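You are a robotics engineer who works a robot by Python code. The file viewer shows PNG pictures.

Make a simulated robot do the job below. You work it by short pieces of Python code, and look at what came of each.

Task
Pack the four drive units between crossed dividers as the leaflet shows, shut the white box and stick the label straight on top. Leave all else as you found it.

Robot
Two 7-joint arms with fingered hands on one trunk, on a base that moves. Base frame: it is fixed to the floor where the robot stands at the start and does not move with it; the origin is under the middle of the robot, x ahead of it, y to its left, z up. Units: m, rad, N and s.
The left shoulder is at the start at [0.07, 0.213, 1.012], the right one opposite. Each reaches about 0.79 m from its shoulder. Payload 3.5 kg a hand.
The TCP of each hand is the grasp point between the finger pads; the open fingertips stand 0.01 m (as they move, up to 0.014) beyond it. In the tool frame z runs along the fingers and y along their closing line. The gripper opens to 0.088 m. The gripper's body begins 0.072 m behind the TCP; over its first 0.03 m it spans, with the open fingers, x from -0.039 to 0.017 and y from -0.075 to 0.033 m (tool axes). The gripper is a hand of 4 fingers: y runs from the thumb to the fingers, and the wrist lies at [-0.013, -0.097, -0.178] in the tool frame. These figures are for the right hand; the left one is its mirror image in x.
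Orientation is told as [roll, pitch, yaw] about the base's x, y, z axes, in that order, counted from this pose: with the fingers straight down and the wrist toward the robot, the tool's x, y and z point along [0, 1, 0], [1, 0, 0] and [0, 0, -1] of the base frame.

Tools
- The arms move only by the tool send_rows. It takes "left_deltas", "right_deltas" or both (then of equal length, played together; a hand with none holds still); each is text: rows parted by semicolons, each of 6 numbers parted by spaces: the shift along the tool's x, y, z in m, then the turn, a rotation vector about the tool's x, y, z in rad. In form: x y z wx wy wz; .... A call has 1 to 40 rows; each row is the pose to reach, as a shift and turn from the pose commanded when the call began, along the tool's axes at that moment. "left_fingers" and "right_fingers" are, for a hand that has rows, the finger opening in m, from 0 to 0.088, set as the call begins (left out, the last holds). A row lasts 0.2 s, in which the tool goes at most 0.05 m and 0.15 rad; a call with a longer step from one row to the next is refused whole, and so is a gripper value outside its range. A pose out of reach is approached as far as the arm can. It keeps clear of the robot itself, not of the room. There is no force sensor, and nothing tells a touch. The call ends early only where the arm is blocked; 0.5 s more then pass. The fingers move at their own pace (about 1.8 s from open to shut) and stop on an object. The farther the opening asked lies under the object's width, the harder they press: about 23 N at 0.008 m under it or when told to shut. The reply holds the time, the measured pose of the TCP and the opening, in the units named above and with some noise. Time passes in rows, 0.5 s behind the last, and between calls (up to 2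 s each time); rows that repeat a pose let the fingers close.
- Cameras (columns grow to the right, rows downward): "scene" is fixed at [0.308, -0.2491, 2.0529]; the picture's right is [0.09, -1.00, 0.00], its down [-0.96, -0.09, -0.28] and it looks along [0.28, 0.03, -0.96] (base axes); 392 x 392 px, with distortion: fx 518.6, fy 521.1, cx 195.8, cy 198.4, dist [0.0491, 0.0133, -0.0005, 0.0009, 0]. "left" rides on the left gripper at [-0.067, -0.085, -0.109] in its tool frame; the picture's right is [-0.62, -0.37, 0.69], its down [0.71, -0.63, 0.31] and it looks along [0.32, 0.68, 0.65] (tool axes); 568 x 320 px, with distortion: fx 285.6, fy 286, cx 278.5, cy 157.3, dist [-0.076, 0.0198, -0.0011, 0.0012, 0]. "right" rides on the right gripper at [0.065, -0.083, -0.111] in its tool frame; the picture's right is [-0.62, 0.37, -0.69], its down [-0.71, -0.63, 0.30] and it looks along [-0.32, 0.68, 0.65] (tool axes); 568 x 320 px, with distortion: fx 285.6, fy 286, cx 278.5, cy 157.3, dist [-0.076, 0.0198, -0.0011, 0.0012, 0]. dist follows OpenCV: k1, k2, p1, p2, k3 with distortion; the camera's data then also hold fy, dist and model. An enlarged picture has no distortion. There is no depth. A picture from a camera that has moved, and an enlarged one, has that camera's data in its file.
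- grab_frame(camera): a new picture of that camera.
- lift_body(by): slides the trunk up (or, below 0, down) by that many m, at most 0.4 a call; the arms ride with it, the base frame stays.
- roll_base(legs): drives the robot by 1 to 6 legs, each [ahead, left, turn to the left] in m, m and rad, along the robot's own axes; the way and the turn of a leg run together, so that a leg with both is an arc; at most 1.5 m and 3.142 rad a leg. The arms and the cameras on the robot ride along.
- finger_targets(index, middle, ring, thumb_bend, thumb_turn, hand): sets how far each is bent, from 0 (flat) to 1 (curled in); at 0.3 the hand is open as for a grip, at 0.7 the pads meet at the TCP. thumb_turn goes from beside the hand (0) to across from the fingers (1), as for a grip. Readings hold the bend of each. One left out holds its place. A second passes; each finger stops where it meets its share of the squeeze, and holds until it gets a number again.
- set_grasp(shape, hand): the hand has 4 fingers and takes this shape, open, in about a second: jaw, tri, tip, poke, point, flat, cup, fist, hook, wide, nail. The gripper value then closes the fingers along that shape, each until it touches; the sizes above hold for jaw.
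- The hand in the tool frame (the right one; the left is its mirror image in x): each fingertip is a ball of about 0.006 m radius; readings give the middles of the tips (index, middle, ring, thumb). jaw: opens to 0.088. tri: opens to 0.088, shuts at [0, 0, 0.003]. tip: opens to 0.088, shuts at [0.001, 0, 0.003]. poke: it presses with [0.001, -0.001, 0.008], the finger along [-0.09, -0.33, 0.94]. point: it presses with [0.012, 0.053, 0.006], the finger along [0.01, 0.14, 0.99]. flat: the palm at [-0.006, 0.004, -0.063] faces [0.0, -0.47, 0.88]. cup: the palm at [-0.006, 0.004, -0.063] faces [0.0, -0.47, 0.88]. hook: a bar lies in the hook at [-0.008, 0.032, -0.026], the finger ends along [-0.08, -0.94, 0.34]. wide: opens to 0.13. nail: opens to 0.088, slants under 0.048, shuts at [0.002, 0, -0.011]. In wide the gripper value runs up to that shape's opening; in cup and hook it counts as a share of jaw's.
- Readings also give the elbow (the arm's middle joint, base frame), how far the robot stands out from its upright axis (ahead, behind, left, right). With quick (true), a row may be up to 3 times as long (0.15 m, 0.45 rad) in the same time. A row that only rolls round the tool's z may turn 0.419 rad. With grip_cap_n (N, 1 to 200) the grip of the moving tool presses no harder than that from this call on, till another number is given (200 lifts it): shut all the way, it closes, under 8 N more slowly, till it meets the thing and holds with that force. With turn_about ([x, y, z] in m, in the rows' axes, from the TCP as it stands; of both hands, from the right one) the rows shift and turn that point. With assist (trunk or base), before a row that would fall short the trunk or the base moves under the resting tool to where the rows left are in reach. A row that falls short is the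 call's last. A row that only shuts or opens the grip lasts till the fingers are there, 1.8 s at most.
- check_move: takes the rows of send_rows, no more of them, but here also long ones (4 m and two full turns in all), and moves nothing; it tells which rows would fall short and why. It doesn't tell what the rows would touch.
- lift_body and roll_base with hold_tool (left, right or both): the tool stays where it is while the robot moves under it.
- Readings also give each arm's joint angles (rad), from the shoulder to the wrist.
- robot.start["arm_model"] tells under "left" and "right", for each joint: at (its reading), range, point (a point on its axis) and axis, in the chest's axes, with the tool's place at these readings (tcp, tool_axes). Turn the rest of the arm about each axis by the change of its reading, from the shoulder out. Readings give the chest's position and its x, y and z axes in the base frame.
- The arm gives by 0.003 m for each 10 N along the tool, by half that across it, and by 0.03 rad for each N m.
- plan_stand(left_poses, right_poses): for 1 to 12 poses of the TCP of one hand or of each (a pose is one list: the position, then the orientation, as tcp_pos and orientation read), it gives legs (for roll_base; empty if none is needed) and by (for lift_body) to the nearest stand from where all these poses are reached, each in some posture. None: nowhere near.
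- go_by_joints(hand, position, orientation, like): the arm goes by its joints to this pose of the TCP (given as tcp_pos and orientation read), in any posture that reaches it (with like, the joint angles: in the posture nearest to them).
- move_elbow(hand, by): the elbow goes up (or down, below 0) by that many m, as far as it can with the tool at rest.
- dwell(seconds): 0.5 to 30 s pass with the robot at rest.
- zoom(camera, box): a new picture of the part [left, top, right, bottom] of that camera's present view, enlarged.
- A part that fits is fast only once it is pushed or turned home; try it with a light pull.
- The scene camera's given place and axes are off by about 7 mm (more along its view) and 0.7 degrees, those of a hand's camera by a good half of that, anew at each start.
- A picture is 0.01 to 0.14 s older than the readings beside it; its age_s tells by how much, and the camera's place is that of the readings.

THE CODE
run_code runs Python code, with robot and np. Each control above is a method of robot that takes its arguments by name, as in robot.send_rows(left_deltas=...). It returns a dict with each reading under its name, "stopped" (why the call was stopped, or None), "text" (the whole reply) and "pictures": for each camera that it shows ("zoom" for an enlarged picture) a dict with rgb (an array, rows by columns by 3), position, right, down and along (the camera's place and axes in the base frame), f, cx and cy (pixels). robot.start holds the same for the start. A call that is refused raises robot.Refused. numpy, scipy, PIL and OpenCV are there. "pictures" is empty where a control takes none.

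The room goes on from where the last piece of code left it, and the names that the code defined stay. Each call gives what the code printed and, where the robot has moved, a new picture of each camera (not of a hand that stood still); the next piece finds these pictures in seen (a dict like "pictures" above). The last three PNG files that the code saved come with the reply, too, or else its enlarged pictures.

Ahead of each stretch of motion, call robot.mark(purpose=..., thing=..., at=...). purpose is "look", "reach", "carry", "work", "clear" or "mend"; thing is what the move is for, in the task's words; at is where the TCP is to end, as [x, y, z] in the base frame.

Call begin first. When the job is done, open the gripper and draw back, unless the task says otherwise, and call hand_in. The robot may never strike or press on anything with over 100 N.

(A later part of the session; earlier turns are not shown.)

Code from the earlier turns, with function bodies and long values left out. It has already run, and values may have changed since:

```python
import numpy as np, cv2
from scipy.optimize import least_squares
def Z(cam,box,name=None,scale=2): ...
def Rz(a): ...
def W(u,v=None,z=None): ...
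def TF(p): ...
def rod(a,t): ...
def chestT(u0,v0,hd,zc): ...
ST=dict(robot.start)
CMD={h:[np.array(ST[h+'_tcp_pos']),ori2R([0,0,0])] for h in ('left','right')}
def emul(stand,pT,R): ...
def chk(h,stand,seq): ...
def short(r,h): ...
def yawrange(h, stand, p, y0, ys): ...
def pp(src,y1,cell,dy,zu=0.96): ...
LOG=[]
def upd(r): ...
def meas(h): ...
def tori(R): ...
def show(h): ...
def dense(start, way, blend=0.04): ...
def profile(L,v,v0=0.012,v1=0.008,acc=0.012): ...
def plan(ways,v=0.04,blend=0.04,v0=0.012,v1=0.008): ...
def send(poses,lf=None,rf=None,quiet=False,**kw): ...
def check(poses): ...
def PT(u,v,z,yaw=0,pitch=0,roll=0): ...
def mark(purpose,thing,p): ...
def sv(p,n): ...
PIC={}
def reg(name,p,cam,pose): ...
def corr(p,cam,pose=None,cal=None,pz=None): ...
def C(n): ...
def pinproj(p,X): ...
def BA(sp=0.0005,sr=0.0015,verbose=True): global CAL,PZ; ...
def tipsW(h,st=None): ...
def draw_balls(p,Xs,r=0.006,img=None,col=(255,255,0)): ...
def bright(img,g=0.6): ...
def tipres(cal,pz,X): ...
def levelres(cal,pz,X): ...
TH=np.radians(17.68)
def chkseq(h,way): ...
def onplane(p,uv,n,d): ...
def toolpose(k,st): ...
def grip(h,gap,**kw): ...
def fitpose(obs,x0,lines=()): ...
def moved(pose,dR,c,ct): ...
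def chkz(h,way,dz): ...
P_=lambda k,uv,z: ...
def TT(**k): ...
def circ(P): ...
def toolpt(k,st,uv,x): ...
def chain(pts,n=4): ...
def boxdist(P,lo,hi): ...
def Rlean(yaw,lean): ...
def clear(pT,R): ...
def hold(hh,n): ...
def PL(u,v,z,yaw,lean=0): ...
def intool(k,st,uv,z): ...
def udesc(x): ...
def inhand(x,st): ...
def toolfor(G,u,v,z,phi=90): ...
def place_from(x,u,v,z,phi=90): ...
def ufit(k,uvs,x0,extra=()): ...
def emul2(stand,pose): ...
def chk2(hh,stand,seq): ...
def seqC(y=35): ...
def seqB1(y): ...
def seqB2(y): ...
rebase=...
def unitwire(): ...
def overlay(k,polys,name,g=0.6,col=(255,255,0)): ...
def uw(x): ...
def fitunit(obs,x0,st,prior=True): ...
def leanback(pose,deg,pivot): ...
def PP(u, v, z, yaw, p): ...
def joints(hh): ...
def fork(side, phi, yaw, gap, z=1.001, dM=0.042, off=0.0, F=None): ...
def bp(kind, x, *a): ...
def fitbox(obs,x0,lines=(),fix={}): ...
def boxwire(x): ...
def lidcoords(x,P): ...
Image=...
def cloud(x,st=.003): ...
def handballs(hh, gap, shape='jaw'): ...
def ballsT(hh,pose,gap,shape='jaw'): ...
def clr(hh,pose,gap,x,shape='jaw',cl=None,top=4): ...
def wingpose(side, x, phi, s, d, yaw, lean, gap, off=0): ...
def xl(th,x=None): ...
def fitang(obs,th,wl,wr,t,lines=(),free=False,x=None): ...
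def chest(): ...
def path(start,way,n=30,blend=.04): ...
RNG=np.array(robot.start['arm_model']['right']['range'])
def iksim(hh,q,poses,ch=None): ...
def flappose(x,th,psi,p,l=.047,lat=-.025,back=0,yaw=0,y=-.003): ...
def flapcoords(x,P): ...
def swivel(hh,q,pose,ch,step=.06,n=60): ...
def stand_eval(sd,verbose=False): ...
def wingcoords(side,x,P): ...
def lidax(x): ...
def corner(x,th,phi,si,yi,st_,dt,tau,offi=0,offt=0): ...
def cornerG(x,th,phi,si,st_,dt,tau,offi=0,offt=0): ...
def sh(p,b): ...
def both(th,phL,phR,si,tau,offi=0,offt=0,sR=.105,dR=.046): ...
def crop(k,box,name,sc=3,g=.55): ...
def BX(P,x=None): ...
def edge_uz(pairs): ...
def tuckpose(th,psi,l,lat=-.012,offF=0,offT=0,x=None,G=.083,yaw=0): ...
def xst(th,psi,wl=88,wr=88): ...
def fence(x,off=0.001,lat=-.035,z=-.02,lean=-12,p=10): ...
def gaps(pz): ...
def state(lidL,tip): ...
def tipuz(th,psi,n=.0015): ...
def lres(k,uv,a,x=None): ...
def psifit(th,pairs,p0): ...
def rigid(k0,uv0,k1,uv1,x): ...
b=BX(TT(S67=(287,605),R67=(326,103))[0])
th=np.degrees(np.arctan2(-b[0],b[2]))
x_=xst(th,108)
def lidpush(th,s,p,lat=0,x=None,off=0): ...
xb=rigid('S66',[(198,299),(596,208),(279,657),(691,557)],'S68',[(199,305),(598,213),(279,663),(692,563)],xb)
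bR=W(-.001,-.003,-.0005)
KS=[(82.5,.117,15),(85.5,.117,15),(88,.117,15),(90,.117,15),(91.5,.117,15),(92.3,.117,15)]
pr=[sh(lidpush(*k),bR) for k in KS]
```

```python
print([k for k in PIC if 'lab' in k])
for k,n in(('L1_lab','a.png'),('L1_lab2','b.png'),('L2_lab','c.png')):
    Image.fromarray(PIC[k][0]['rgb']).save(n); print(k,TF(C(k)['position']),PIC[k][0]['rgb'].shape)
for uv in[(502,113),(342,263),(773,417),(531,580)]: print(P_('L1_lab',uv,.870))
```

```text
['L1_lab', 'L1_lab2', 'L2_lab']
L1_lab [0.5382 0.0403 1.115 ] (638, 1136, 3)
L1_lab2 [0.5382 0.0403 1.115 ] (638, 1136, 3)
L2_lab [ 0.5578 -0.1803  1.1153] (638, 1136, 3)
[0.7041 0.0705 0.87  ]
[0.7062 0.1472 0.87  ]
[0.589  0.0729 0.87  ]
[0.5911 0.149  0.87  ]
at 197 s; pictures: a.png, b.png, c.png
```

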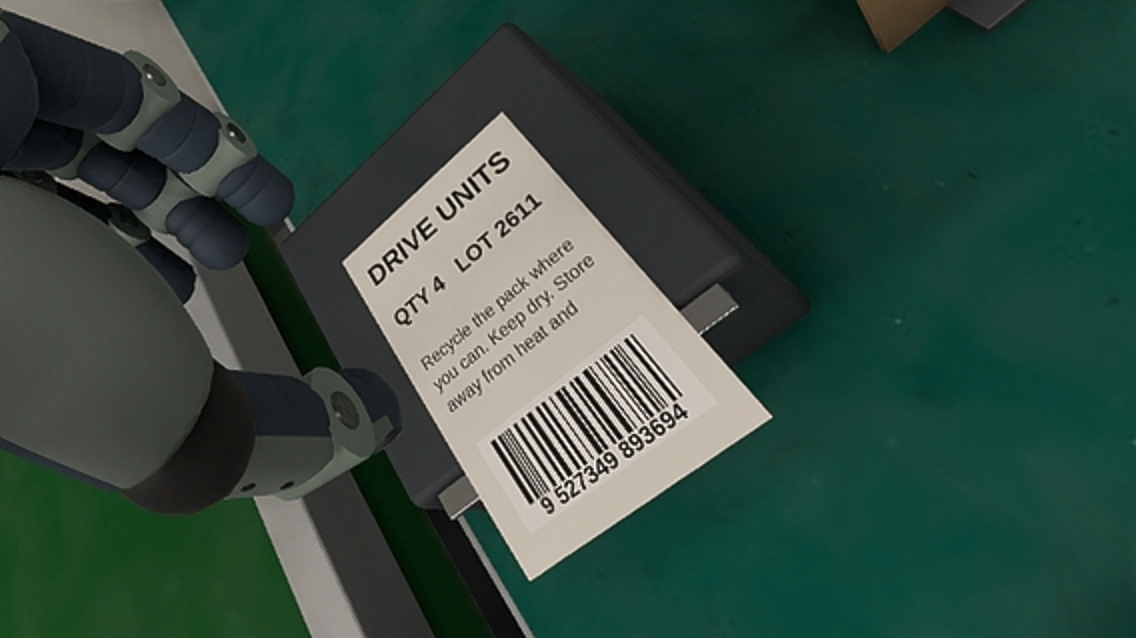

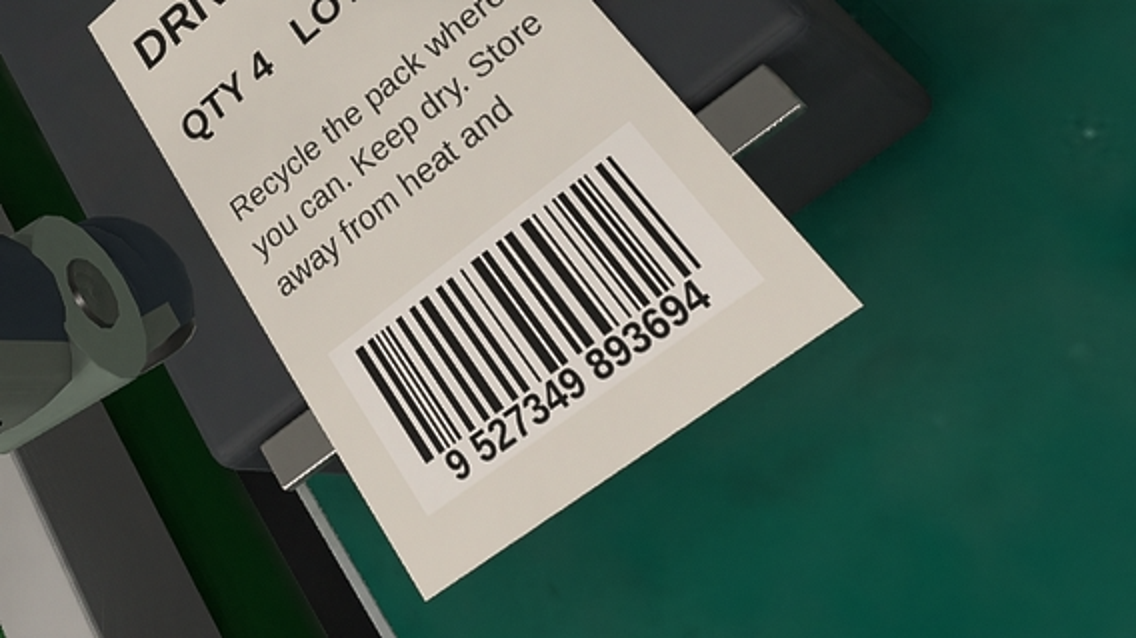

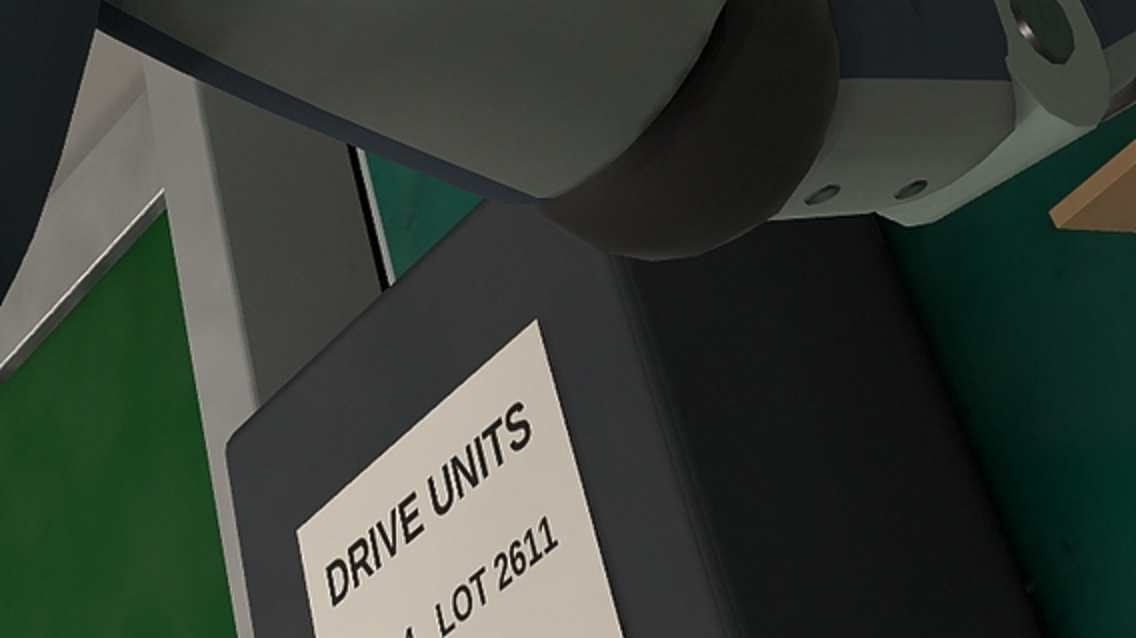

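```python
print([(k,TF(C(k)['position']).round(2).tolist(),v[0]['rgb'].shape[:2]) for k,v in PIC.items() if v[1]=='left'][:14])
p0=robot.start['pictures']['left']; Image.fromarray(p0['rgb']).resize((1136,640),Image.LANCZOS).save('a.png'); print(TF(np.array(p0['position'])))
print(TT(L1_lab=(502,113),L2_lab=(537,320)),TT(L1_lab=(342,263),L2_lab=(296,530)))
for uv in[(738,306),(452,519),(716,283),(440,492),(808,308),(508,22),(742,262),(415,505)]: print(uv,P_('L1_lab',uv,.869),P_('L1_lab',uv,.797))
```

```text
[('L_box', [0.43, -0.22, 1.12], (638, 1136)), ('L_div', [0.43, -0.22, 1.12], (638, 1136)), ('L_u', [0.43, -0.22, 1.12], (638, 1136)), ('L1_lab', [0.54, 0.04, 1.11], (638, 1136)), ('L1_div', [0.54, 0.04, 1.11], (638, 1136)), ('L1_lab2', [0.54, 0.04, 1.11], (638, 1136)), ('L2_div', [0.56, -0.18, 1.12], (638, 1136)), ('L2_b', [0.56, -0.18, 1.12], (638, 1136)), ('L2_lab', [0.56, -0.18, 1.12], (638, 1136)), ('L2_f', [0.56, -0.18, 1.12], (957, 1704)), ('L3', [0.64, -0.14, 0.96], (638, 1136)), ('L3b', [0.64, -0.14, 0.96], (638, 1136)), ('L3c', [0.64, -0.14, 0.96], (638, 1136)), ('L3d', [0.64, -0.14, 0.96], (638, 1136))]
[ 0.4251 -0.2197  1.1169]
(array([0.7029, 0.0703, 0.8718]), [0.0001, 0.0001]) (array([0.7052, 0.1465, 0.8717]), [0.0001, 0.0001])
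(738, 306) [0.6136 0.0607 0.869 ] [0.6357 0.0667 0.797 ]
(452, 519) [0.6159 0.1608 0.869 ] [0.6386 0.1961 0.797 ]
(716, 283) [0.6213 0.0606 0.869 ] [0.6456 0.0665 0.797 ]
(440, 492) [0.624  0.1598 0.869 ] [0.6491 0.1947 0.797 ]
(808, 308) [0.6035 0.0495 0.869 ] [0.6227 0.0522 0.797 ]
(508, 22) [0.7292 0.0486 0.869 ] [0.7852 0.051  0.797 ]
(742, 262) [0.6213 0.0524 0.869 ] [0.6457 0.0559 0.797 ]
(415, 505) [0.6256 0.1693 0.869 ] [0.6512 0.2071 0.797 ]
at 197 s; pictures: a.png
```

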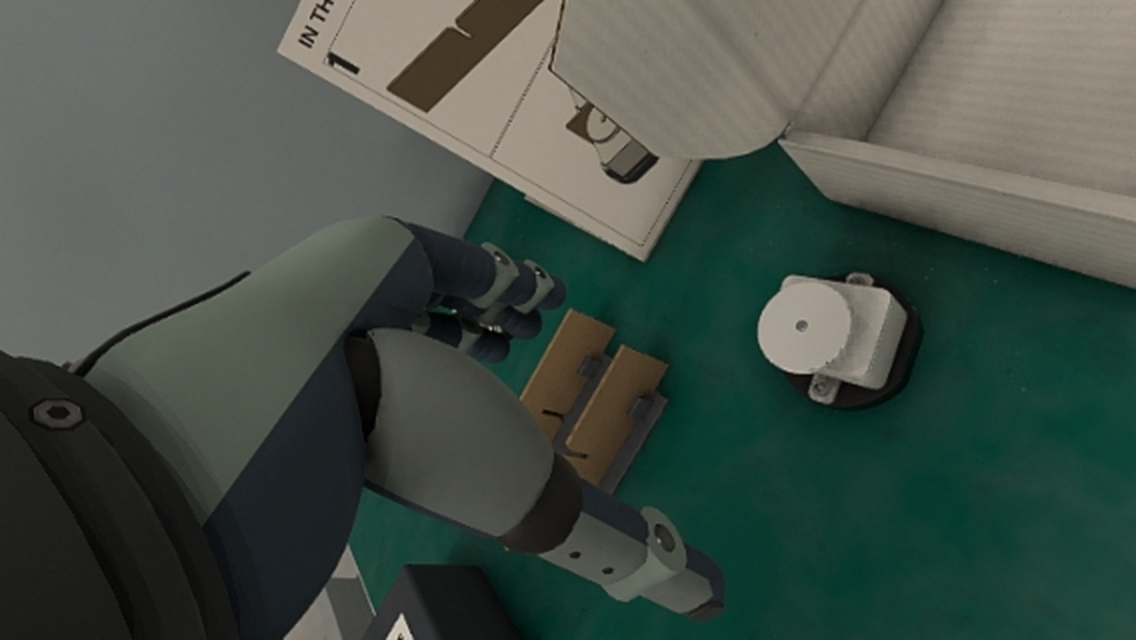

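```python
def uline(pairs,x0):
    def res(a):
        o=[]
        for k,uv in pairs:
            A=pinproj(C(k),W(.65,a[0],a[1])); B=pinproj(C(k),W(.85,a[0]+a[2]*.2,a[1])); d=(B-A)/np.linalg.norm(B-A); e=np.array(uv)-A; o.append(d[0]*e[1]-d[1]*e[0])
        return o
    s=least_squares(res,x0,x_scale=1e-2); return s.x.round(3),np.round(s.fun,1)
print('rail top, near edge',uline([('L1_lab',(362,636)),('L1_lab',(245,385)),('L2_lab',(195,85)),('L2_lab',(258,398))],[.27,.8,0]))
print('rail top, far edge',uline([('L1_lab',(312,636)),('L1_lab',(250,500)),('L2_lab',(143,65)),('L2_lab',(238,630))],[.3,.8,0]))
print('table edge',P_('L1_lab',(530,636),.797),P_('L2_lab',(385,285),.797))
xf=xb.copy(); xf[0]+=.03; xf[1]-=.0
for yaw in(0,-20,-35,-50,-65,-90):
  for p_ in(55,):
    pk=PP(.598,.11,.872,yaw,p_); pc=PP(.475,-.39,.89,yaw,p_)
    pre=(pk[0]-.06*pk[1][:,2]+[0,0,.02],pk[1])
    o=iksim('left',ST['left_joint angles'],path(CMD['left'],[PP(.56,-.2,.97,(yaw-85)/2,30),pre,pk],25)); o2=iksim('left',o[-1][0],path(pk,[(pk[0]+[0,0,.06],pk[1]),pc],20))
    print(yaw,p_,'pick q',o[-1][0].round(2),'elbow',o[-1][1][3].round(2),'J5',o[-1][1][4].round(2),'J6',o[-1][1][5].round(2),chkseq('left',[PP(.56,-.2,.97,(yaw-85)/2,30),pre,pk])[:50])
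    print('      place q',o2[-1][0].round(2),'elbow',o2[-1][1][3].round(2),'J5',o2[-1][1][4].round(2),chkseq('left',[PP(.56,-.2,.97,(yaw-85)/2,30),(pc[0]+W(0,.1,0),pc[1])])[:70])
```

```text
rail top, near edge (array([0.262, 0.788, 0.015]), array([-0.6,  0.7, -0.7,  0.6]))
rail top, far edge (array([0.283, 0.792, 0.006]), array([ 1.9, -2.2,  0.7, -0.6]))
table edge [0.5934 0.1926 0.797 ] [0.7836 0.1942 0.797 ]
0 55 pick q [-0.07  1.16  2.31  1.76 -1.1   0.32 -2.18] elbow [0.22 0.26 1.03] J5 [0.33 0.14 0.88] J6 [0.4  0.12 0.89] ok
      place q [ 0.37 -0.42  1.94  1.01 -1.52  0.16 -3.09] elbow [ 0.19 -0.16  0.94] J5 [ 0.2  -0.38  0.9 ] row 2 (row 2: joint 6 at its end (1 is at the shoulder); short by 0.02
-20 55 pick q [ 2.75  2.   -0.31  1.64 -0.68 -0.16 -2.02] elbow [0.19 0.27 1.04] J5 [0.34 0.21 0.9 ] J6 [0.41 0.19 0.89] ok
      place q [ 3.42  3.22 -1.18  1.51 -1.14  0.22 -3.16] elbow [ 0.2  -0.06  0.9 ] J5 [ 0.22 -0.29  0.89] row 2 (row 2: joint 5, 7 at its end (1 is at the shoulder); short by 0
-35 55 pick q [ 2.77  2.05 -0.14  1.47 -0.38 -0.55 -2.01] elbow [0.19 0.27 1.03] J5 [0.37 0.24 0.91] J6 [0.44 0.24 0.89] ok
      place q [ 3.38  3.03 -1.06  1.7  -0.74  0.25 -3.05] elbow [ 0.21 -0.01  0.89] J5 [ 0.26 -0.22  0.89] ok
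-50 55 pick q [ 0.58  1.17  1.54  0.91 -1.24 -0.67 -1.25] elbow [0.28 0.24 1.05] J5 [0.41 0.29 0.88] J6 [0.48 0.27 0.89] ok
      place q [ 0.81  0.41  1.41  1.7  -0.89  0.41 -2.42] elbow [0.35 0.04 0.98] J5 [ 0.33 -0.17  0.89] ok
-65 55 pick q [ 0.52  0.89  2.22  0.43 -0.97 -1.51 -1.24] elbow [0.31 0.18 1.  ] J5 [0.46 0.27 0.87] J6 [0.52 0.3  0.89] ok
      place q [ 1.09  0.47  1.12  1.64 -0.81  0.23 -2.06] elbow [0.39 0.05 1.04] J5 [ 0.38 -0.13  0.9 ] ok
-90 55 pick q [-1.26  0.73  5.71  0.96 -2.75 -2.61  1.03] elbow [-0.    0.27  1.13] J5 [-0.04  0.46  1.25] J6 [-0.06  0.4   1.22] row 2, 3 (row 2: joint 6 at its end (1 is at the s
      place q [ 26.25 -44.84  29.95   7.68  49.89  64.71  13.24] elbow [ 0.25 -0.24  1.08] J5 [ 0.44 -0.21  0.97] ok
at 197 s; pictures: scene
```

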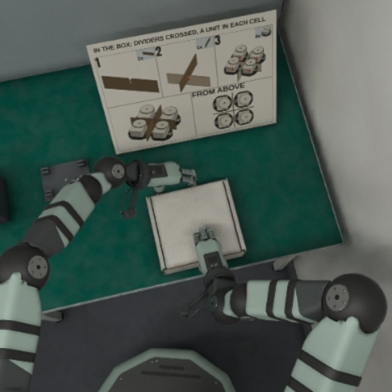

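```python
def ride(pose,ch0,ch1): R=ch1[1]@ch0[1].T; return (ch1[0]+R@(pose[0]-ch0[0]),R@pose[1])
def lab_eval(sd,yaw=0,p_=55,verbose=False):
    ch0=chest(); ch1=chestT(*sd); dz=ch0[0][2]-sd[3]
    Lw0=PP(.60,-.20,.93+dz,-55,35); Rw0=PP(.50,-.47,.93+dz,25,20)
    outp=[]
    q=iksim('left',ST['left_joint angles'],path(CMD['left'],[Lw0],12))[-1][0]; st=ride(Lw0,ch0,ch1)
    segs=[[PP(.52,.11,.90,yaw,p_)],[PP(.603,.111,.873,yaw,p_)],[PP(.58,.10,.97,yaw,p_),PP(.485,-.39,.96,yaw,p_)],[PP(.488,-.39,.888,yaw,p_)],[PP(.44,-.39,.89,yaw,p_)]]
    for sg in segs:
        o=iksim('left',q,path(st,sg,14),ch1); q=o[-1][0]; st=sg[-1]; Q=np.array([a for a,_ in o]); outp.append(np.minimum(Q-RNG[:,0],RNG[:,1]-Q).min())
        if verbose: print('L',q.round(2),o[-1][1][3:6].round(2).tolist())
    zmin=min(j[3:6,2].min() for _,j in o)
    q=iksim('right',ST['right_joint angles'],path(CMD['right'],[Rw0],12))[-1][0]; st=ride(Rw0,ch0,ch1); tg=PP(.577,-.395,.881,50,22)
    o=iksim('right',q,path(st,[tg],14),ch1); q=o[-1][0]
    if verbose: print('R',q.round(2),o[-1][1][3:6].round(2).tolist(),TF(st[0]))
    print(sd,yaw,'L margins',np.round(outp,2),'R margin %.2f'%np.minimum(q-RNG[:,0],RNG[:,1]-q).min(),'R elbow v %.2f worst %.2f'%(o[-1][1][3,1],min([j[3,1] for _,j in swivel('right',q,tg,ch1,.12,30)] or [9])))
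for sd in[(0,-.172,-17.2,1.03),(-.08,-.19,-5,1.04),(-.08,-.19,-5,1.0),(-.08,-.19,-12,1.02),(-.06,-.2,0,1.02),(-.1,-.21,-8,1.02),(-.04,-.19,-5,1.02)]:
    for yaw in(0,-20): lab_eval(sd,yaw)
```

```text
(0, -0.172, -17.2, 1.03) 0 L margins [-0.13 -0.13 -1.27 -0.82 -0.7 ] R margin 0.83 R elbow v -0.57 worst -0.60
(0, -0.172, -17.2, 1.03) -20 L margins [ 0.19  0.22 -0.92 -0.76 -0.68] R margin 0.83 R elbow v -0.57 worst -0.60
(-0.08, -0.19, -5, 1.04) 0 L margins [0.43 0.46 0.22 0.18 0.17] R margin 0.92 R elbow v -0.56 worst -0.58
(-0.08, -0.19, -5, 1.04) -20 L margins [0.54 0.59 0.44 0.33 0.31] R margin 0.92 R elbow v -0.56 worst -0.58
(-0.08, -0.19, -5, 1.0) 0 L margins [0.39 0.42 0.22 0.21 0.19] R margin 0.93 R elbow v -0.56 worst -0.58
(-0.08, -0.19, -5, 1.0) -20 L margins [0.47 0.5  0.43 0.35 0.35] R margin 0.93 R elbow v -0.56 worst -0.58
(-0.08, -0.19, -12, 1.02) 0 L margins [0.22 0.22 0.23 0.23 0.1 ] R margin 0.72 R elbow v -0.54 worst -0.55
(-0.08, -0.19, -12, 1.02) -20 L margins [0.22 0.22 0.22 0.5  0.41] R margin 0.72 R elbow v -0.54 worst -0.55
(-0.06, -0.2, 0, 1.02) 0 L margins [0.42 0.45 0.16 0.12 0.11] R margin 0.85 R elbow v -0.59 worst -0.62
(-0.06, -0.2, 0, 1.02) -20 L margins [0.54 0.63 0.37 0.27 0.27] R margin 0.85 R elbow v -0.59 worst -0.62
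(-0.1, -0.21, -8, 1.02) 0 L margins [0.43 0.52 0.34 0.33 0.19] R margin 0.75 R elbow v -0.55 worst -0.56
(-0.1, -0.21, -8, 1.02) -20 L margins [0.47 0.5  0.48 0.45 0.45] R margin 0.75 R elbow v -0.55 worst -0.56
(-0.04, -0.19, -5, 1.02) 0 L margins [0.29 0.3  0.19 0.19 0.07] R margin 0.88 R elbow v -0.59 worst -0.62
(-0.04, -0.19, -5, 1.02) -20 L margins [0.22 0.22 0.31 0.34 0.3 ] R margin 0.88 R elbow v -0.59 worst -0.62
at 197 s; pictures: none, as the robot has not moved
```

```python
SD=(-.11,-.215,-6,1.04); lab_eval(SD,0,55,True)
print(chk2('left',SD,[PP(.55,-.1,.97,-30,45),PP(.52,.11,.90,0,55),PP(.603,.111,.873,0,55),PP(.58,.10,.97,0,55),PP(.52,-.15,.97,0,55),PP(.485,-.39,.96,0,55),PP(.488,-.39,.888,0,55),PP(.44,-.39,.89,0,55)]))
def thumbat(front,z,p,lat=0,x=None):
    x=xb if x is None else x; R=PP(0,0,0,x[2],p)[1]; return (W(bp('b',x,-front,lat,z))-R@np.array([0,-.0416,.0025]),R)
Rway=[thumbat(.194,-.019,24),thumbat(.183,-.023,28),thumbat(.165,-.023,28),thumbat(.1815-.036,-.023,28)]
Rway=[sh(w,W(-.001,-.002,-.001)) for w in Rway]
pr=plan({'right':Rway},v=.011,v0=.007,v1=.006,blend=.008)['right']
cl=cloud(xst(91,90)); print([clr('right',p_,.0705,xb,'jaw',cl,2) for p_ in pr[:4]],[BX(TF(p_[0]+p_[1]@[.005,.041,.003]))[2].round(4) for p_ in pr])
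c0,R0_=CMD['left']
L1=PP(.585,-.20,.955,-50,38)
pl=plan({'left':[(c0+W(.016,.006,.05),R0_),(W(.61,-.32,.94),R0_),L1]},v=.034,v0=.02,v1=.01,blend=.03)['left']
print(len(pr),len(pl),[(TF(a[0])).round(3).tolist() for a in pl[:4]])
n=max(len(pl),len(pr)); ps={'left':pl+[pl[-1]]*(n-len(pl)),'right':pr+[pr[-1]]*(n-len(pr))}; print(check(ps))
```

```text
L [ 2.09  1.18  0.31  1.89 -0.86  0.67 -1.64] [[0.13, 0.25, 1.08], [0.26, 0.17, 0.92], [0.32, 0.12, 0.92]]
L [ 1.84  0.92  0.46  1.46 -0.74  0.65 -1.29] [[0.19, 0.2, 1.06], [0.34, 0.17, 0.91], [0.4, 0.12, 0.9]]
L [ 1.57 -0.07  1.37  1.44 -0.05  1.61 -1.43] [[0.27, -0.09, 1.04], [0.29, -0.31, 0.99], [0.28, -0.38, 0.98]]
L [ 1.51 -0.12  1.18  1.34 -0.11  1.59 -1.3 ] [[0.26, -0.1, 1.01], [0.29, -0.31, 0.93], [0.29, -0.38, 0.91]]
L [ 1.53 -0.13  1.17  1.51 -0.11  1.75 -1.29] [[0.26, -0.1, 1.02], [0.25, -0.31, 0.93], [0.24, -0.38, 0.91]]
R [ 1.8   0.37  0.71  0.84 -0.25 -0.64 -1.1 ] [[0.2, -0.55, 1.09], [0.42, -0.54, 1.02], [0.49, -0.52, 1.01]] [ 0.4356 -0.41    0.932 ]
(-0.11, -0.215, -6, 1.04) 0 L margins [0.5  0.6  0.33 0.28 0.25] R margin 0.77 R elbow v -0.55 worst -0.56
r7 uld meet the other arm 0.064/0.0
[[(-1, 'index', 'lid'), (-1, 'middle', 'lid')], [(1, 'index', 'lid'), (2, 'middle', 'lid')], [(4, 'index', 'lid'), (4, 'middle', 'lid')], [(6, 'index', 'lid'), (6, 'middle', 'lid')]] [np.float64(0.0038), np.float64(0.0062), np.float64(0.0087), np.float64(0.0111), np.float64(0.013), np.float64(0.0138), np.float64(0.0143), np.float64(0.0143), np.float64(0.0143), np.float64(0.0143), np.float64(0.0143)]
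11 13 [[0.6, -0.369, 0.869], [0.607, -0.362, 0.895], [0.61, -0.343, 0.92], [0.609, -0.321, 0.936]]
['ok', 'ok']
at 197 s; pictures: scene
```

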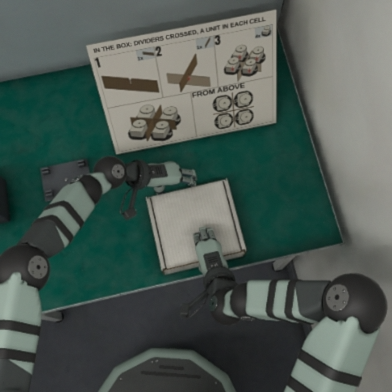

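```python
mark('mend','white box: slide it back from the table edge to where it stood',pr[-1][0])
r=send(ps); print([BX(p).round(4) for p in TF(tipsW('right'))])
reg('S70',Z('scene',[105,115,265,275],'s.png',2),'scene',None)
reg('R70',Z('right',[0,0,400,320],'r.png',2),'right','R70')
reg('L70',Z('left',[168,0,568,320],'l.png',2),'left','L70')
```

```text
rows 13 clock 200.7
left T [ 0.586  -0.1971  0.9553] rpy [ -0.1 -38.4 -50. ] gap 0.0658 | err mm [1.  2.9 0.3] deg [-0.4 -0.2 -0.1] | elbow [0.383 0.152 1.219] q [ 1.93  0.85  0.47  1.95 -0.6   0.38 -1.52]
right T [ 0.4737 -0.3886  0.8688] rpy [ -0.2 -27.9   1. ] gap 0.0694 | err mm [ 1.3  2.9 -0.9] deg [-0.2  0.1  0.2] | elbow [ 0.249 -0.551  1.226] q [ 1.85  0.3   0.4   2.05 -0.42  1.09 -1.02]
[array([-0.0723,  0.0062,  0.0119]), array([-0.0715, -0.0093,  0.0132]), array([-0.0734, -0.0219,  0.0146]), array([-0.1454,  0.0003, -0.025 ])]
at 201 s; pictures: scene, right, left, s.png, r.png, l.png
```

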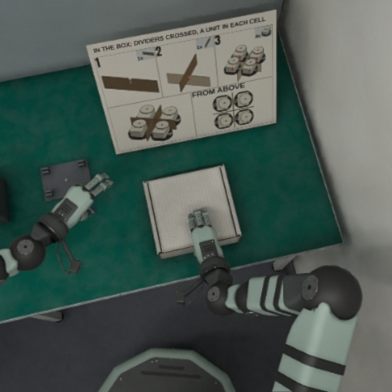

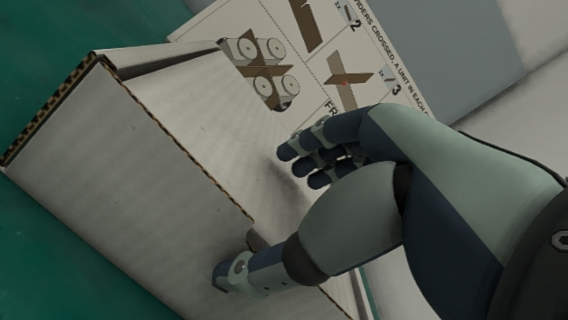

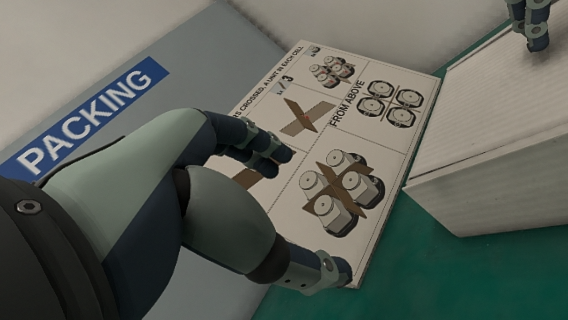

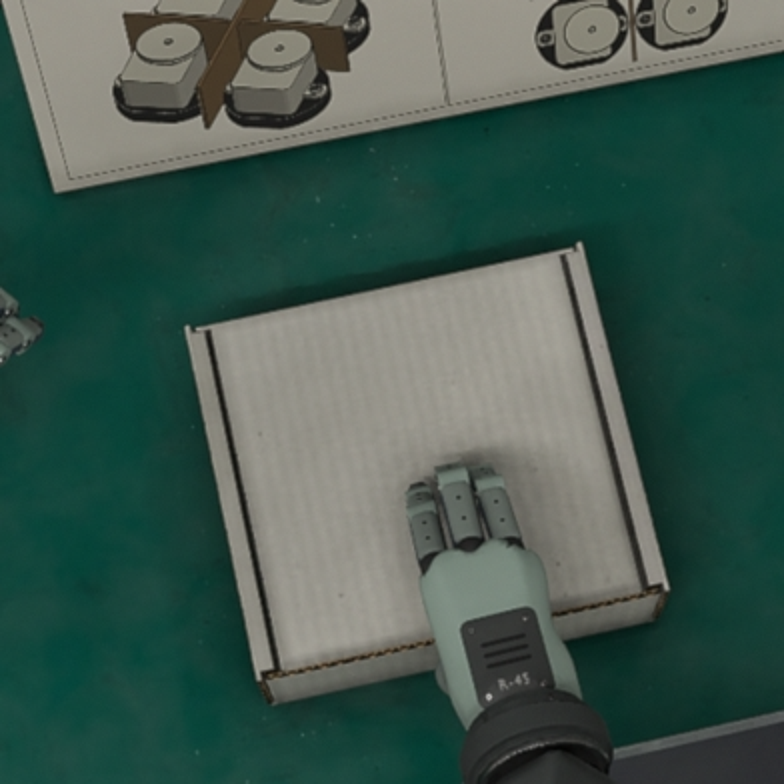

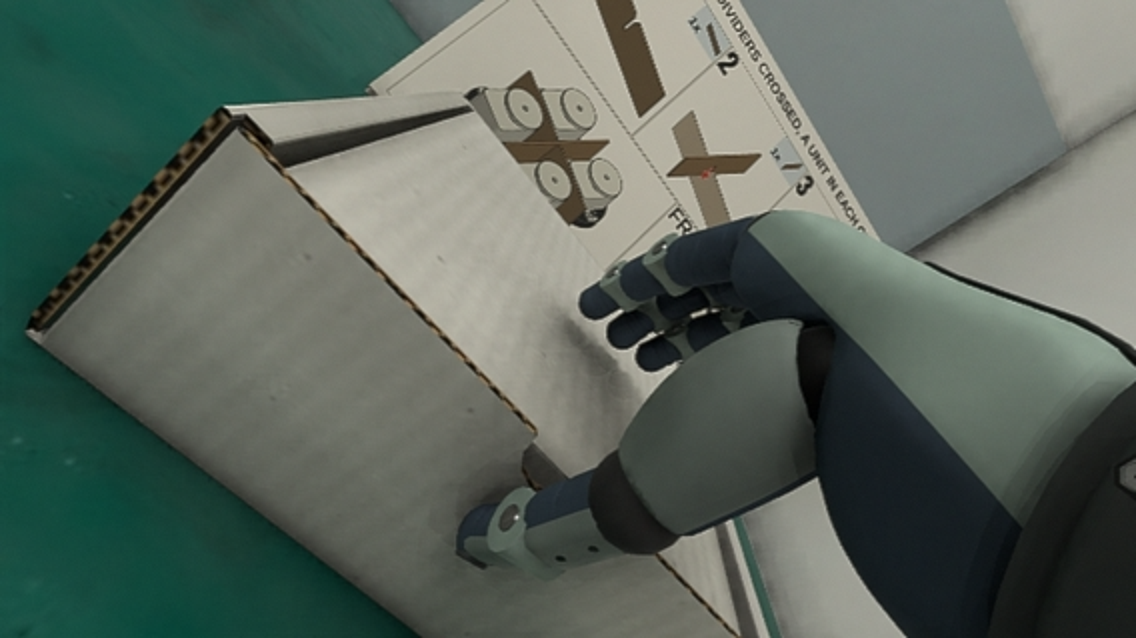

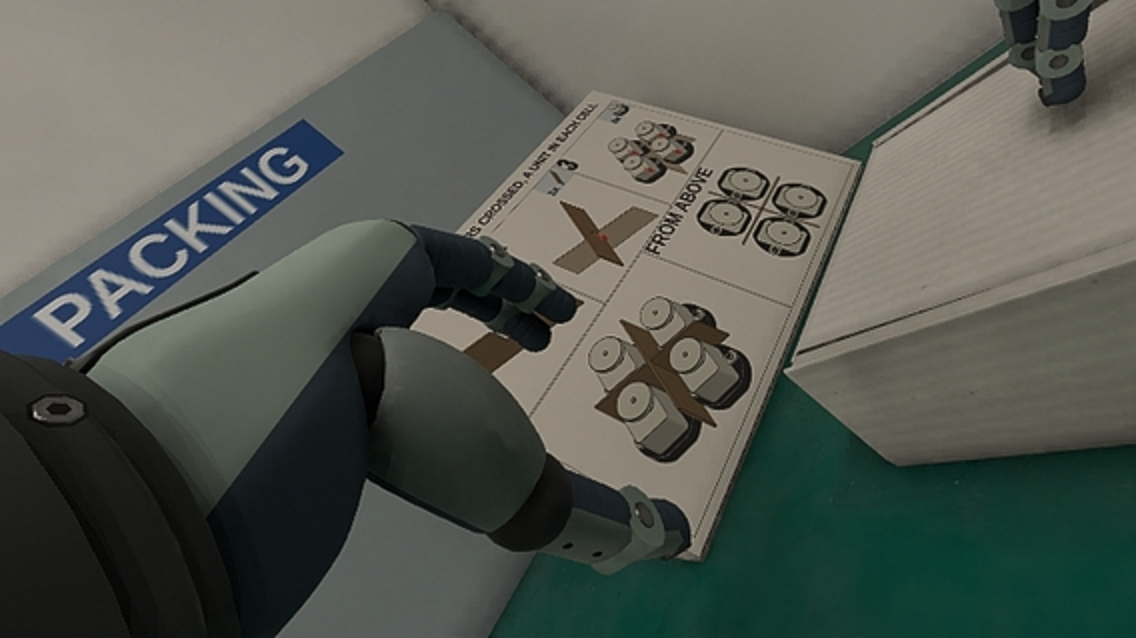

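```python
xb=rigid('S68',[(199,305),(598,213),(279,663),(692,563)],'S70',[(185,327),(582,242),(257,683),(669,588)],xb); xb[3:]=90,90,90,90
Rwait=PP(.545,-.465,.945,42,20)
c0,R0_=CMD['right']
pr=plan({'right':[(c0+W(-.014,0,.02),R0_),(c0+W(-.008,-.01,.065),R0_),Rwait]},v=.034,v0=.012,v1=.01,blend=.025)['right']
cl=cloud(xb); print([clr('right',p_,max(0,.07-.0098*(i+1)),xb,'jaw',cl,1)[0] for i,p_ in enumerate(pr)],[clr('right',p_,.07,xb,'jaw',cl,1)[0][0] for i,p_ in enumerate(pr)])
o=iksim('right',ST['right_joint angles'],pr); print(o[-1][0].round(2),np.min([j[3:6,1] for _,j in o],0),min(j[3,1] for _,j in swivel('right',o[-1][0],pr[-1],chest())),check({'right':pr}))
```

```text
rigid [ 0.6203 -0.3886 -0.1043] res mm [[-0.4, 0.3], [-0.3, 0.2], [0.9, -0.6], [-0.2, 0.0]]
[(1, 'thumb', 'box'), (5, 'thumb', 'box'), (29, 'thumb', 'box'), (43, 'thumb', 'lid'), (47, 'thumb', 'lid'), (51, 'thumb', 'lid'), (55, 'thumb', 'lid'), (57, 'thumb', 'lid'), (58, 'thumb', 'lid'), (59, 'thumb', 'lid'), (60, 'thumb', 'lid'), (60, 'thumb', 'lid')] [5, 11, 25, 35, 37, 39, 41, 44, 45, 47, 47, 48]
[ 1.99  0.45  0.32  1.41 -0.52 -0.3  -1.15] [-0.5909 -0.6032 -0.576 ] -0.6414025958156369 ['ok']
at 201 s; pictures: scene
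```

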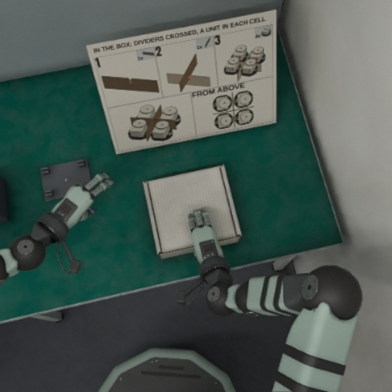

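```python
pr=plan({'right':[(c0+W(-.022,0,.016),R0_),(c0+W(-.014,-.01,.065),R0_),Rwait]},v=.036,v0=.018,v1=.012,blend=.02)['right']
print([clr('right',p_,max(0,.07-.0098*(i+1)),xb,'jaw',cl,1)[0][0] for i,p_ in enumerate(pr)]); assert check({'right':pr})==['ok']
mark('clear','white box',Rwait[0])
r=send({'right':pr},rf=0.002); assert not r['stopped']
before={hh:meas(hh) for hh in CMD}
cx,cy,chd=ST['robot x, y, heading']; tgt=W(SD[0],SD[1],0); dth=np.radians(SD[2])+TH-chd
d=Rz(-chd-dth/2)@(tgt-np.array([cx,cy,0]))*(dth/2)/np.sin(dth/2); print(d,dth)
mark('reach','label: step back and lower the trunk to reach it',W(.52,.11,.90))
r=upd(robot.roll_base(legs=[[float(d[0]),float(d[1]),float(dth)]],hold_tool='both')); LOG.append(r['text']); print(r['stopped'],ST['clock'],TF(np.r_[ST['robot x, y, heading'][:2],0]),np.degrees(ST['robot x, y, heading'][2]-TH),ST['chest position'])
if not r['stopped']:
    r=upd(robot.lift_body(by=float(SD[3]-ST['chest position'][2]),hold_tool='both')); LOG.append(r['text']); print(r['stopped'],ST['clock'],ST['chest position'])
rebase(before)
reg('S71',Z('scene',[105,115,265,275],'s.png',2),'scene',None)
```

```text
[8, 13, 36, 44, 48, 52, 56, 58, 59, 60, 60]
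rows 11 clock 204.1
right T [ 0.5473 -0.4625  0.9442] rpy [  0.1 -19.8  41.9] gap 0.0095 | err mm [ 2.3  2.5 -0.8] deg [-0.   0.2 -0.1] | elbow [ 0.21  -0.587  1.259] q [ 2.    0.45  0.34  1.42 -0.49 -0.3  -1.16]
[-0.1007 -0.0646  0.    ] 0.19585445663293768
None 207.3 [-0.1065 -0.2166  0.    ] -5.647886302252713 [-0.0345, -0.2389, 1.1732]
None 210.0 [-0.0349, -0.2384, 1.0407]
left T [ 0.5846 -0.1969  0.9555] rpy [ -0.1 -38.2 -49.9] gap 0.0658 | err mm [-0.5  1.6 -0.2] deg [-0.2 -0.  -0.2] | elbow [0.24  0.095 1.146] q [ 2.05  0.52  0.64  1.36 -0.35 -0.11 -1.04]
right T [ 0.5501 -0.461   0.9439] rpy [  0.2 -19.9  42.5] gap 0.0025 | err mm [ 2.3  2.6 -0.8] deg [ 0.1  0.2 -0.1] | elbow [ 0.164 -0.582  1.166] q [ 2.15  0.47  0.38  1.13 -0.36 -0.55 -0.89]
at 210 s; pictures: scene, right, s.png
```

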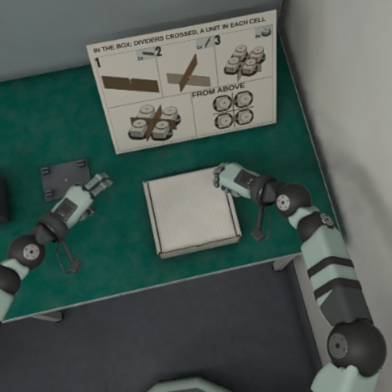

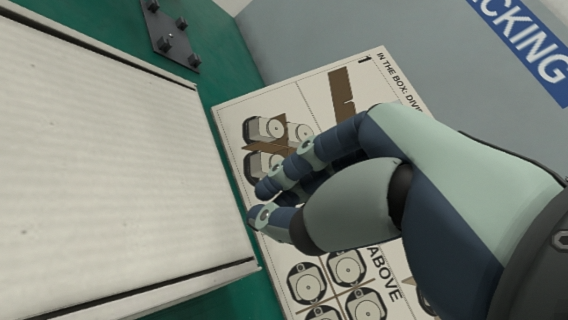

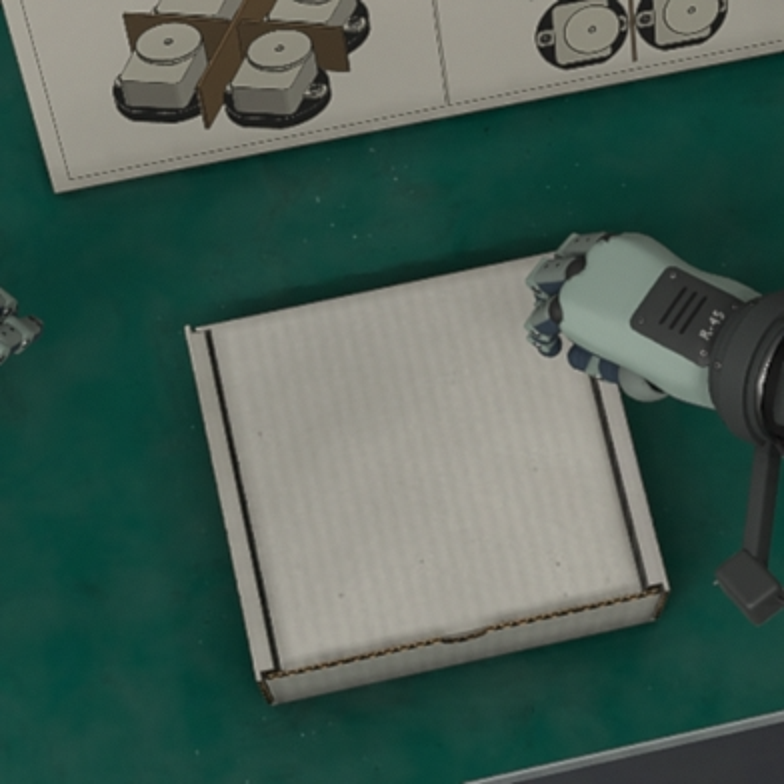

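```python
Lpre=PP(.548,.110,.893,-1.3,60)
pl=plan({'left':[PP(.545,-.03,.95,-22,52),Lpre]},v=.042,v0=.014,v1=.008,blend=.06)['left']
o=iksim('left',ST['left_joint angles'],pl+[PP(.603,.111,.873,-1.3,60)]); print(len(pl),o[-1][0].round(2),o[-1][1][3:7].round(3))
sw=swivel('left',o[-1][0],PP(.603,.111,.873,-1.3,60),chest()); print('lowest possible elbow/J5',min(j[3,2] for _,j in sw),min(j[4,2] for _,j in sw))
ck=check({'left':pl+[PP(.603,.111,.873,-1.3,60)]}); print(ck); assert ck==['ok']
mark('reach','label',W(.603,.111,.873))
r=send({'left':pl},lf=.03); print(joints('left')[3:].round(3),ST['left_fingertips'])
reg('L72',Z('left',[168,0,568,320],'l.png',2),'left','L72')
```

```text
11 [ 1.73  0.93  0.5   1.41 -0.91  0.63 -1.38] [[0.195 0.197 1.045]
 [0.343 0.171 0.879]
 [0.401 0.128 0.878]
 [0.455 0.127 0.885]]
lowest possible elbow/J5 0.885757442601895 0.8604757303309378
['ok']
rows 11 clock 212.6
left T [0.5504 0.1146 0.8933] rpy [ -0.1 -60.   -1.4] gap 0.0299 | err mm [2.4 4.6 0.3] deg [-0.1 -0.  -0.1] | elbow [0.153 0.23  1.061] q [ 1.89  1.1   0.41  1.7  -1.01  0.61 -1.61]
[[0.153 0.231 1.059]
 [0.287 0.176 0.889]
 [0.345 0.133 0.898]
 [0.399 0.132 0.905]] [[-0.0066, 0.0211, 0.0024], [0.0072, 0.0214, 0.0028], [0.0207, -0.0065, -0.0455], [0.0002, -0.0215, 0.003]]
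at 213 s; pictures: scene, left, l.png
```

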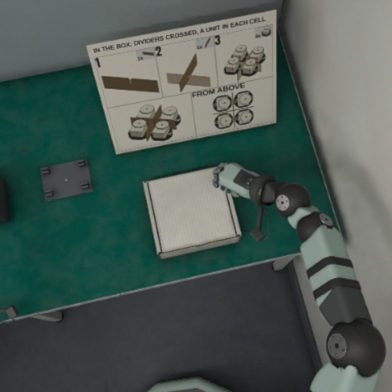

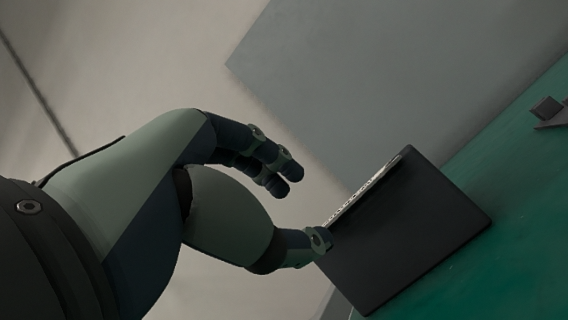

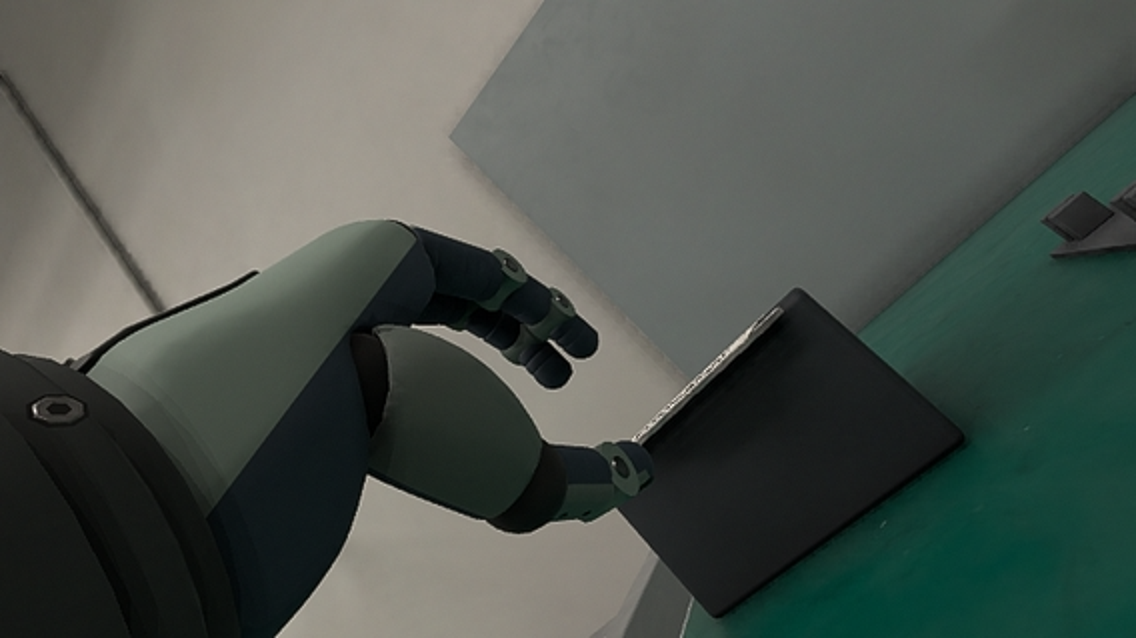

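```python
p=Z('left',[310,130,430,250],None,2); reg('L72z',p,'left','L72')
LC=np.array([P_('L1_lab',uv,.8718) for uv in[(502,113),(342,263),(531,580),(773,417)]]); print(LC,TF(C('L72z')['position']))
Image.fromarray(bright(p['rgb'],.6)).save('a.png')
overlay('L72z',[np.array([W(c_) for c_ in list(LC)+[LC[0]]])],'b.png',.6)
```

```text
[[0.7029 0.0703 0.8718]
 [0.705  0.1464 0.8718]
 [0.5907 0.1482 0.8718]
 [0.5887 0.0727 0.8718]] [0.4061 0.053  0.8765]
at 213 s; pictures: a.png, b.png
```

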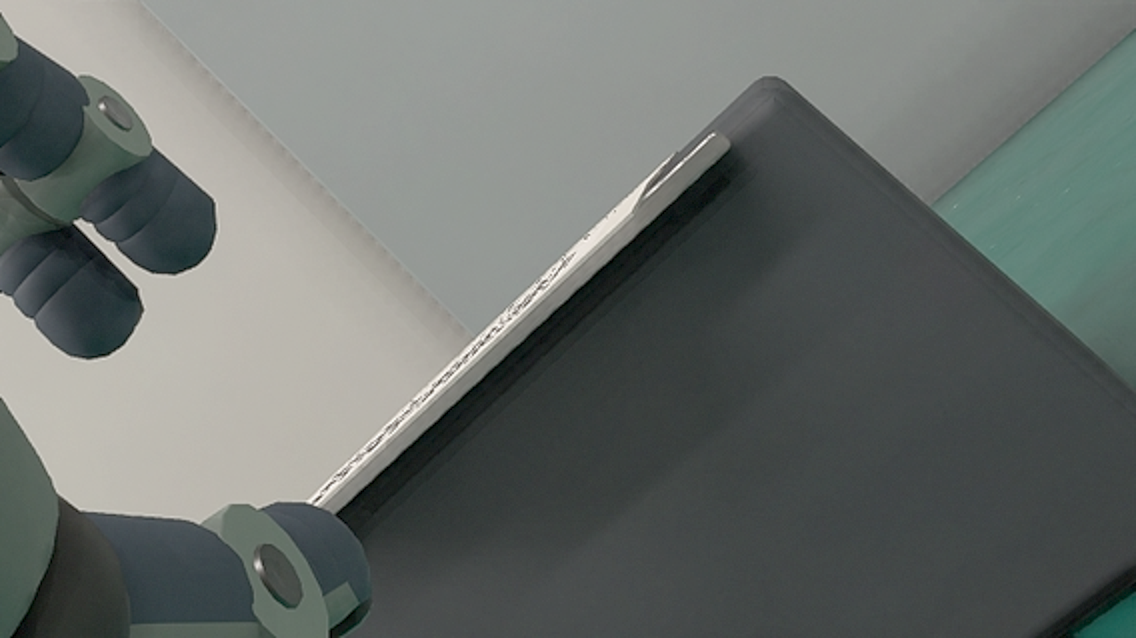

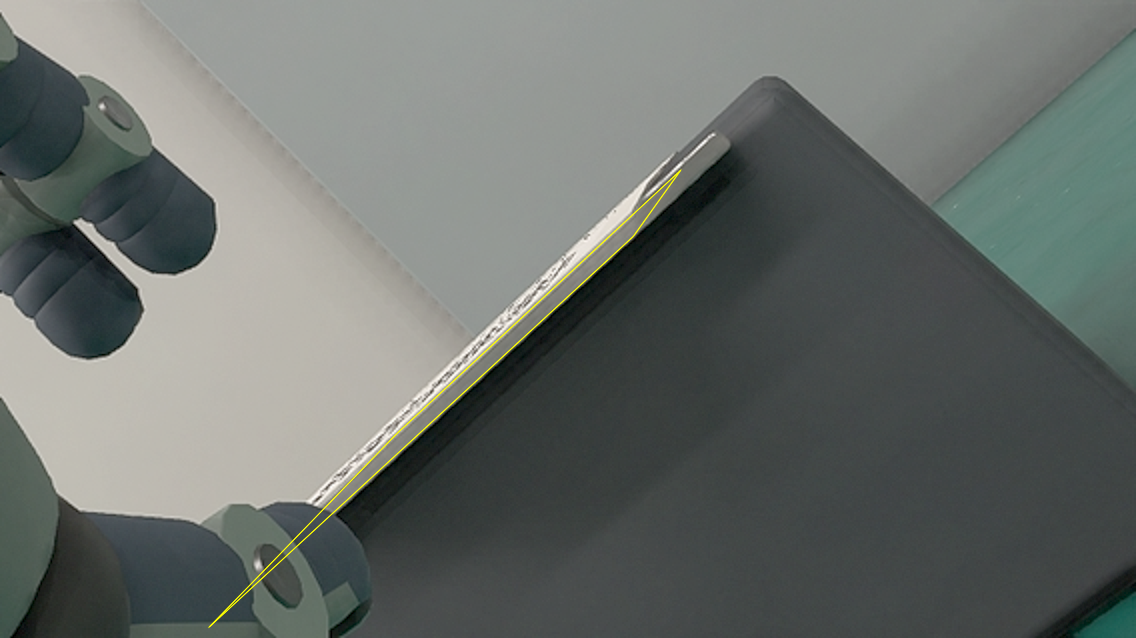

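```python
Rk=PP(0,0,0,-1.3,60)[1]; bL=W(-.0024,-.0046,-.0008)
Lpick=(W(.6025,.1095,.8745)-Rk@np.array([0,0,.003])+bL,Rk)
pl=plan({'left':[(Lpick[0]+W(-.032,0,.001),Rk),Lpick]},v=.016,v0=.01,v1=.006,blend=.015)['left']; assert check({'left':pl})==['ok']
mark('reach','label',Lpick[0])
r=send({'left':pl},lf=.022); print(TF(tipsW('left')),joints('left')[3:].round(3))
p=Z('left',[270,140,390,260],None,2); reg('L73',p,'left','L73'); Image.fromarray(bright(p['rgb'],.6)).save('a.png'); print(TF(C('L73')['position']))
```

```text
rows 5 clock 214.2
left T [0.5988 0.1099 0.8745] rpy [ -0.2 -59.9  -1.4] gap 0.0208 | err mm [ 1.3  5.  -0.7] deg [-0.1  0.1 -0.2] | elbow [0.188 0.2   1.049] q [ 1.75  0.94  0.48  1.44 -0.93  0.63 -1.4 ]
[[0.6097 0.1031 0.8882]
 [0.6096 0.1168 0.8876]
 [0.5557 0.1322 0.8932]
 [0.5921 0.1107 0.8574]] [[0.191 0.199 1.047]
 [0.337 0.172 0.88 ]
 [0.394 0.128 0.88 ]
 [0.449 0.127 0.886]]
[0.4554 0.0495 0.857 ]
at 214 s; pictures: scene, left, a.png
```

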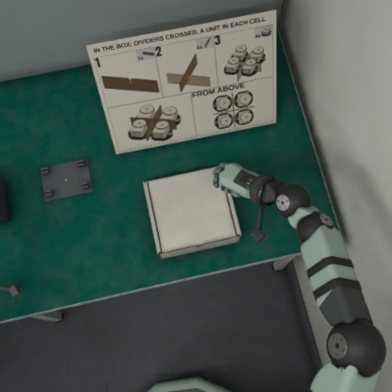

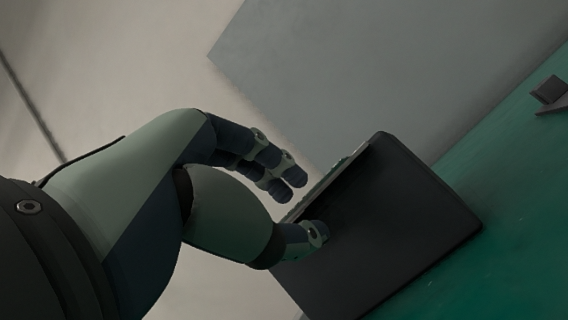

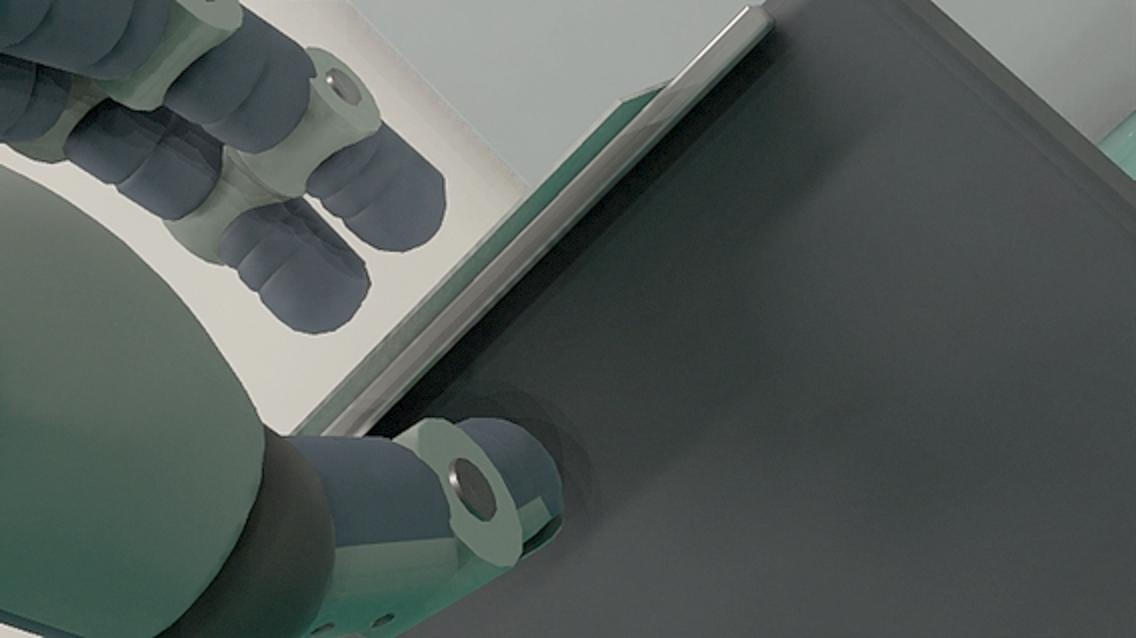

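```python
print(TT(L72z=(634,212),L73=(618,100)),TT(L72z=(634,212),L73=(618,100),L1_lab=(773,417)))
print('peel bar end',TT(L72z=(714,133),L73=(752,6)))
```

```text
(array([0.5928, 0.072 , 0.873 ]), [0.0011, 0.0011]) (array([0.5886, 0.0718, 0.8729]), [0.0014, 0.001, 0.0007])
peel bar end (array([0.6249, 0.06  , 0.8732]), [0.0009, 0.0009])
at 214 s; pictures: none, as the robot has not moved
```

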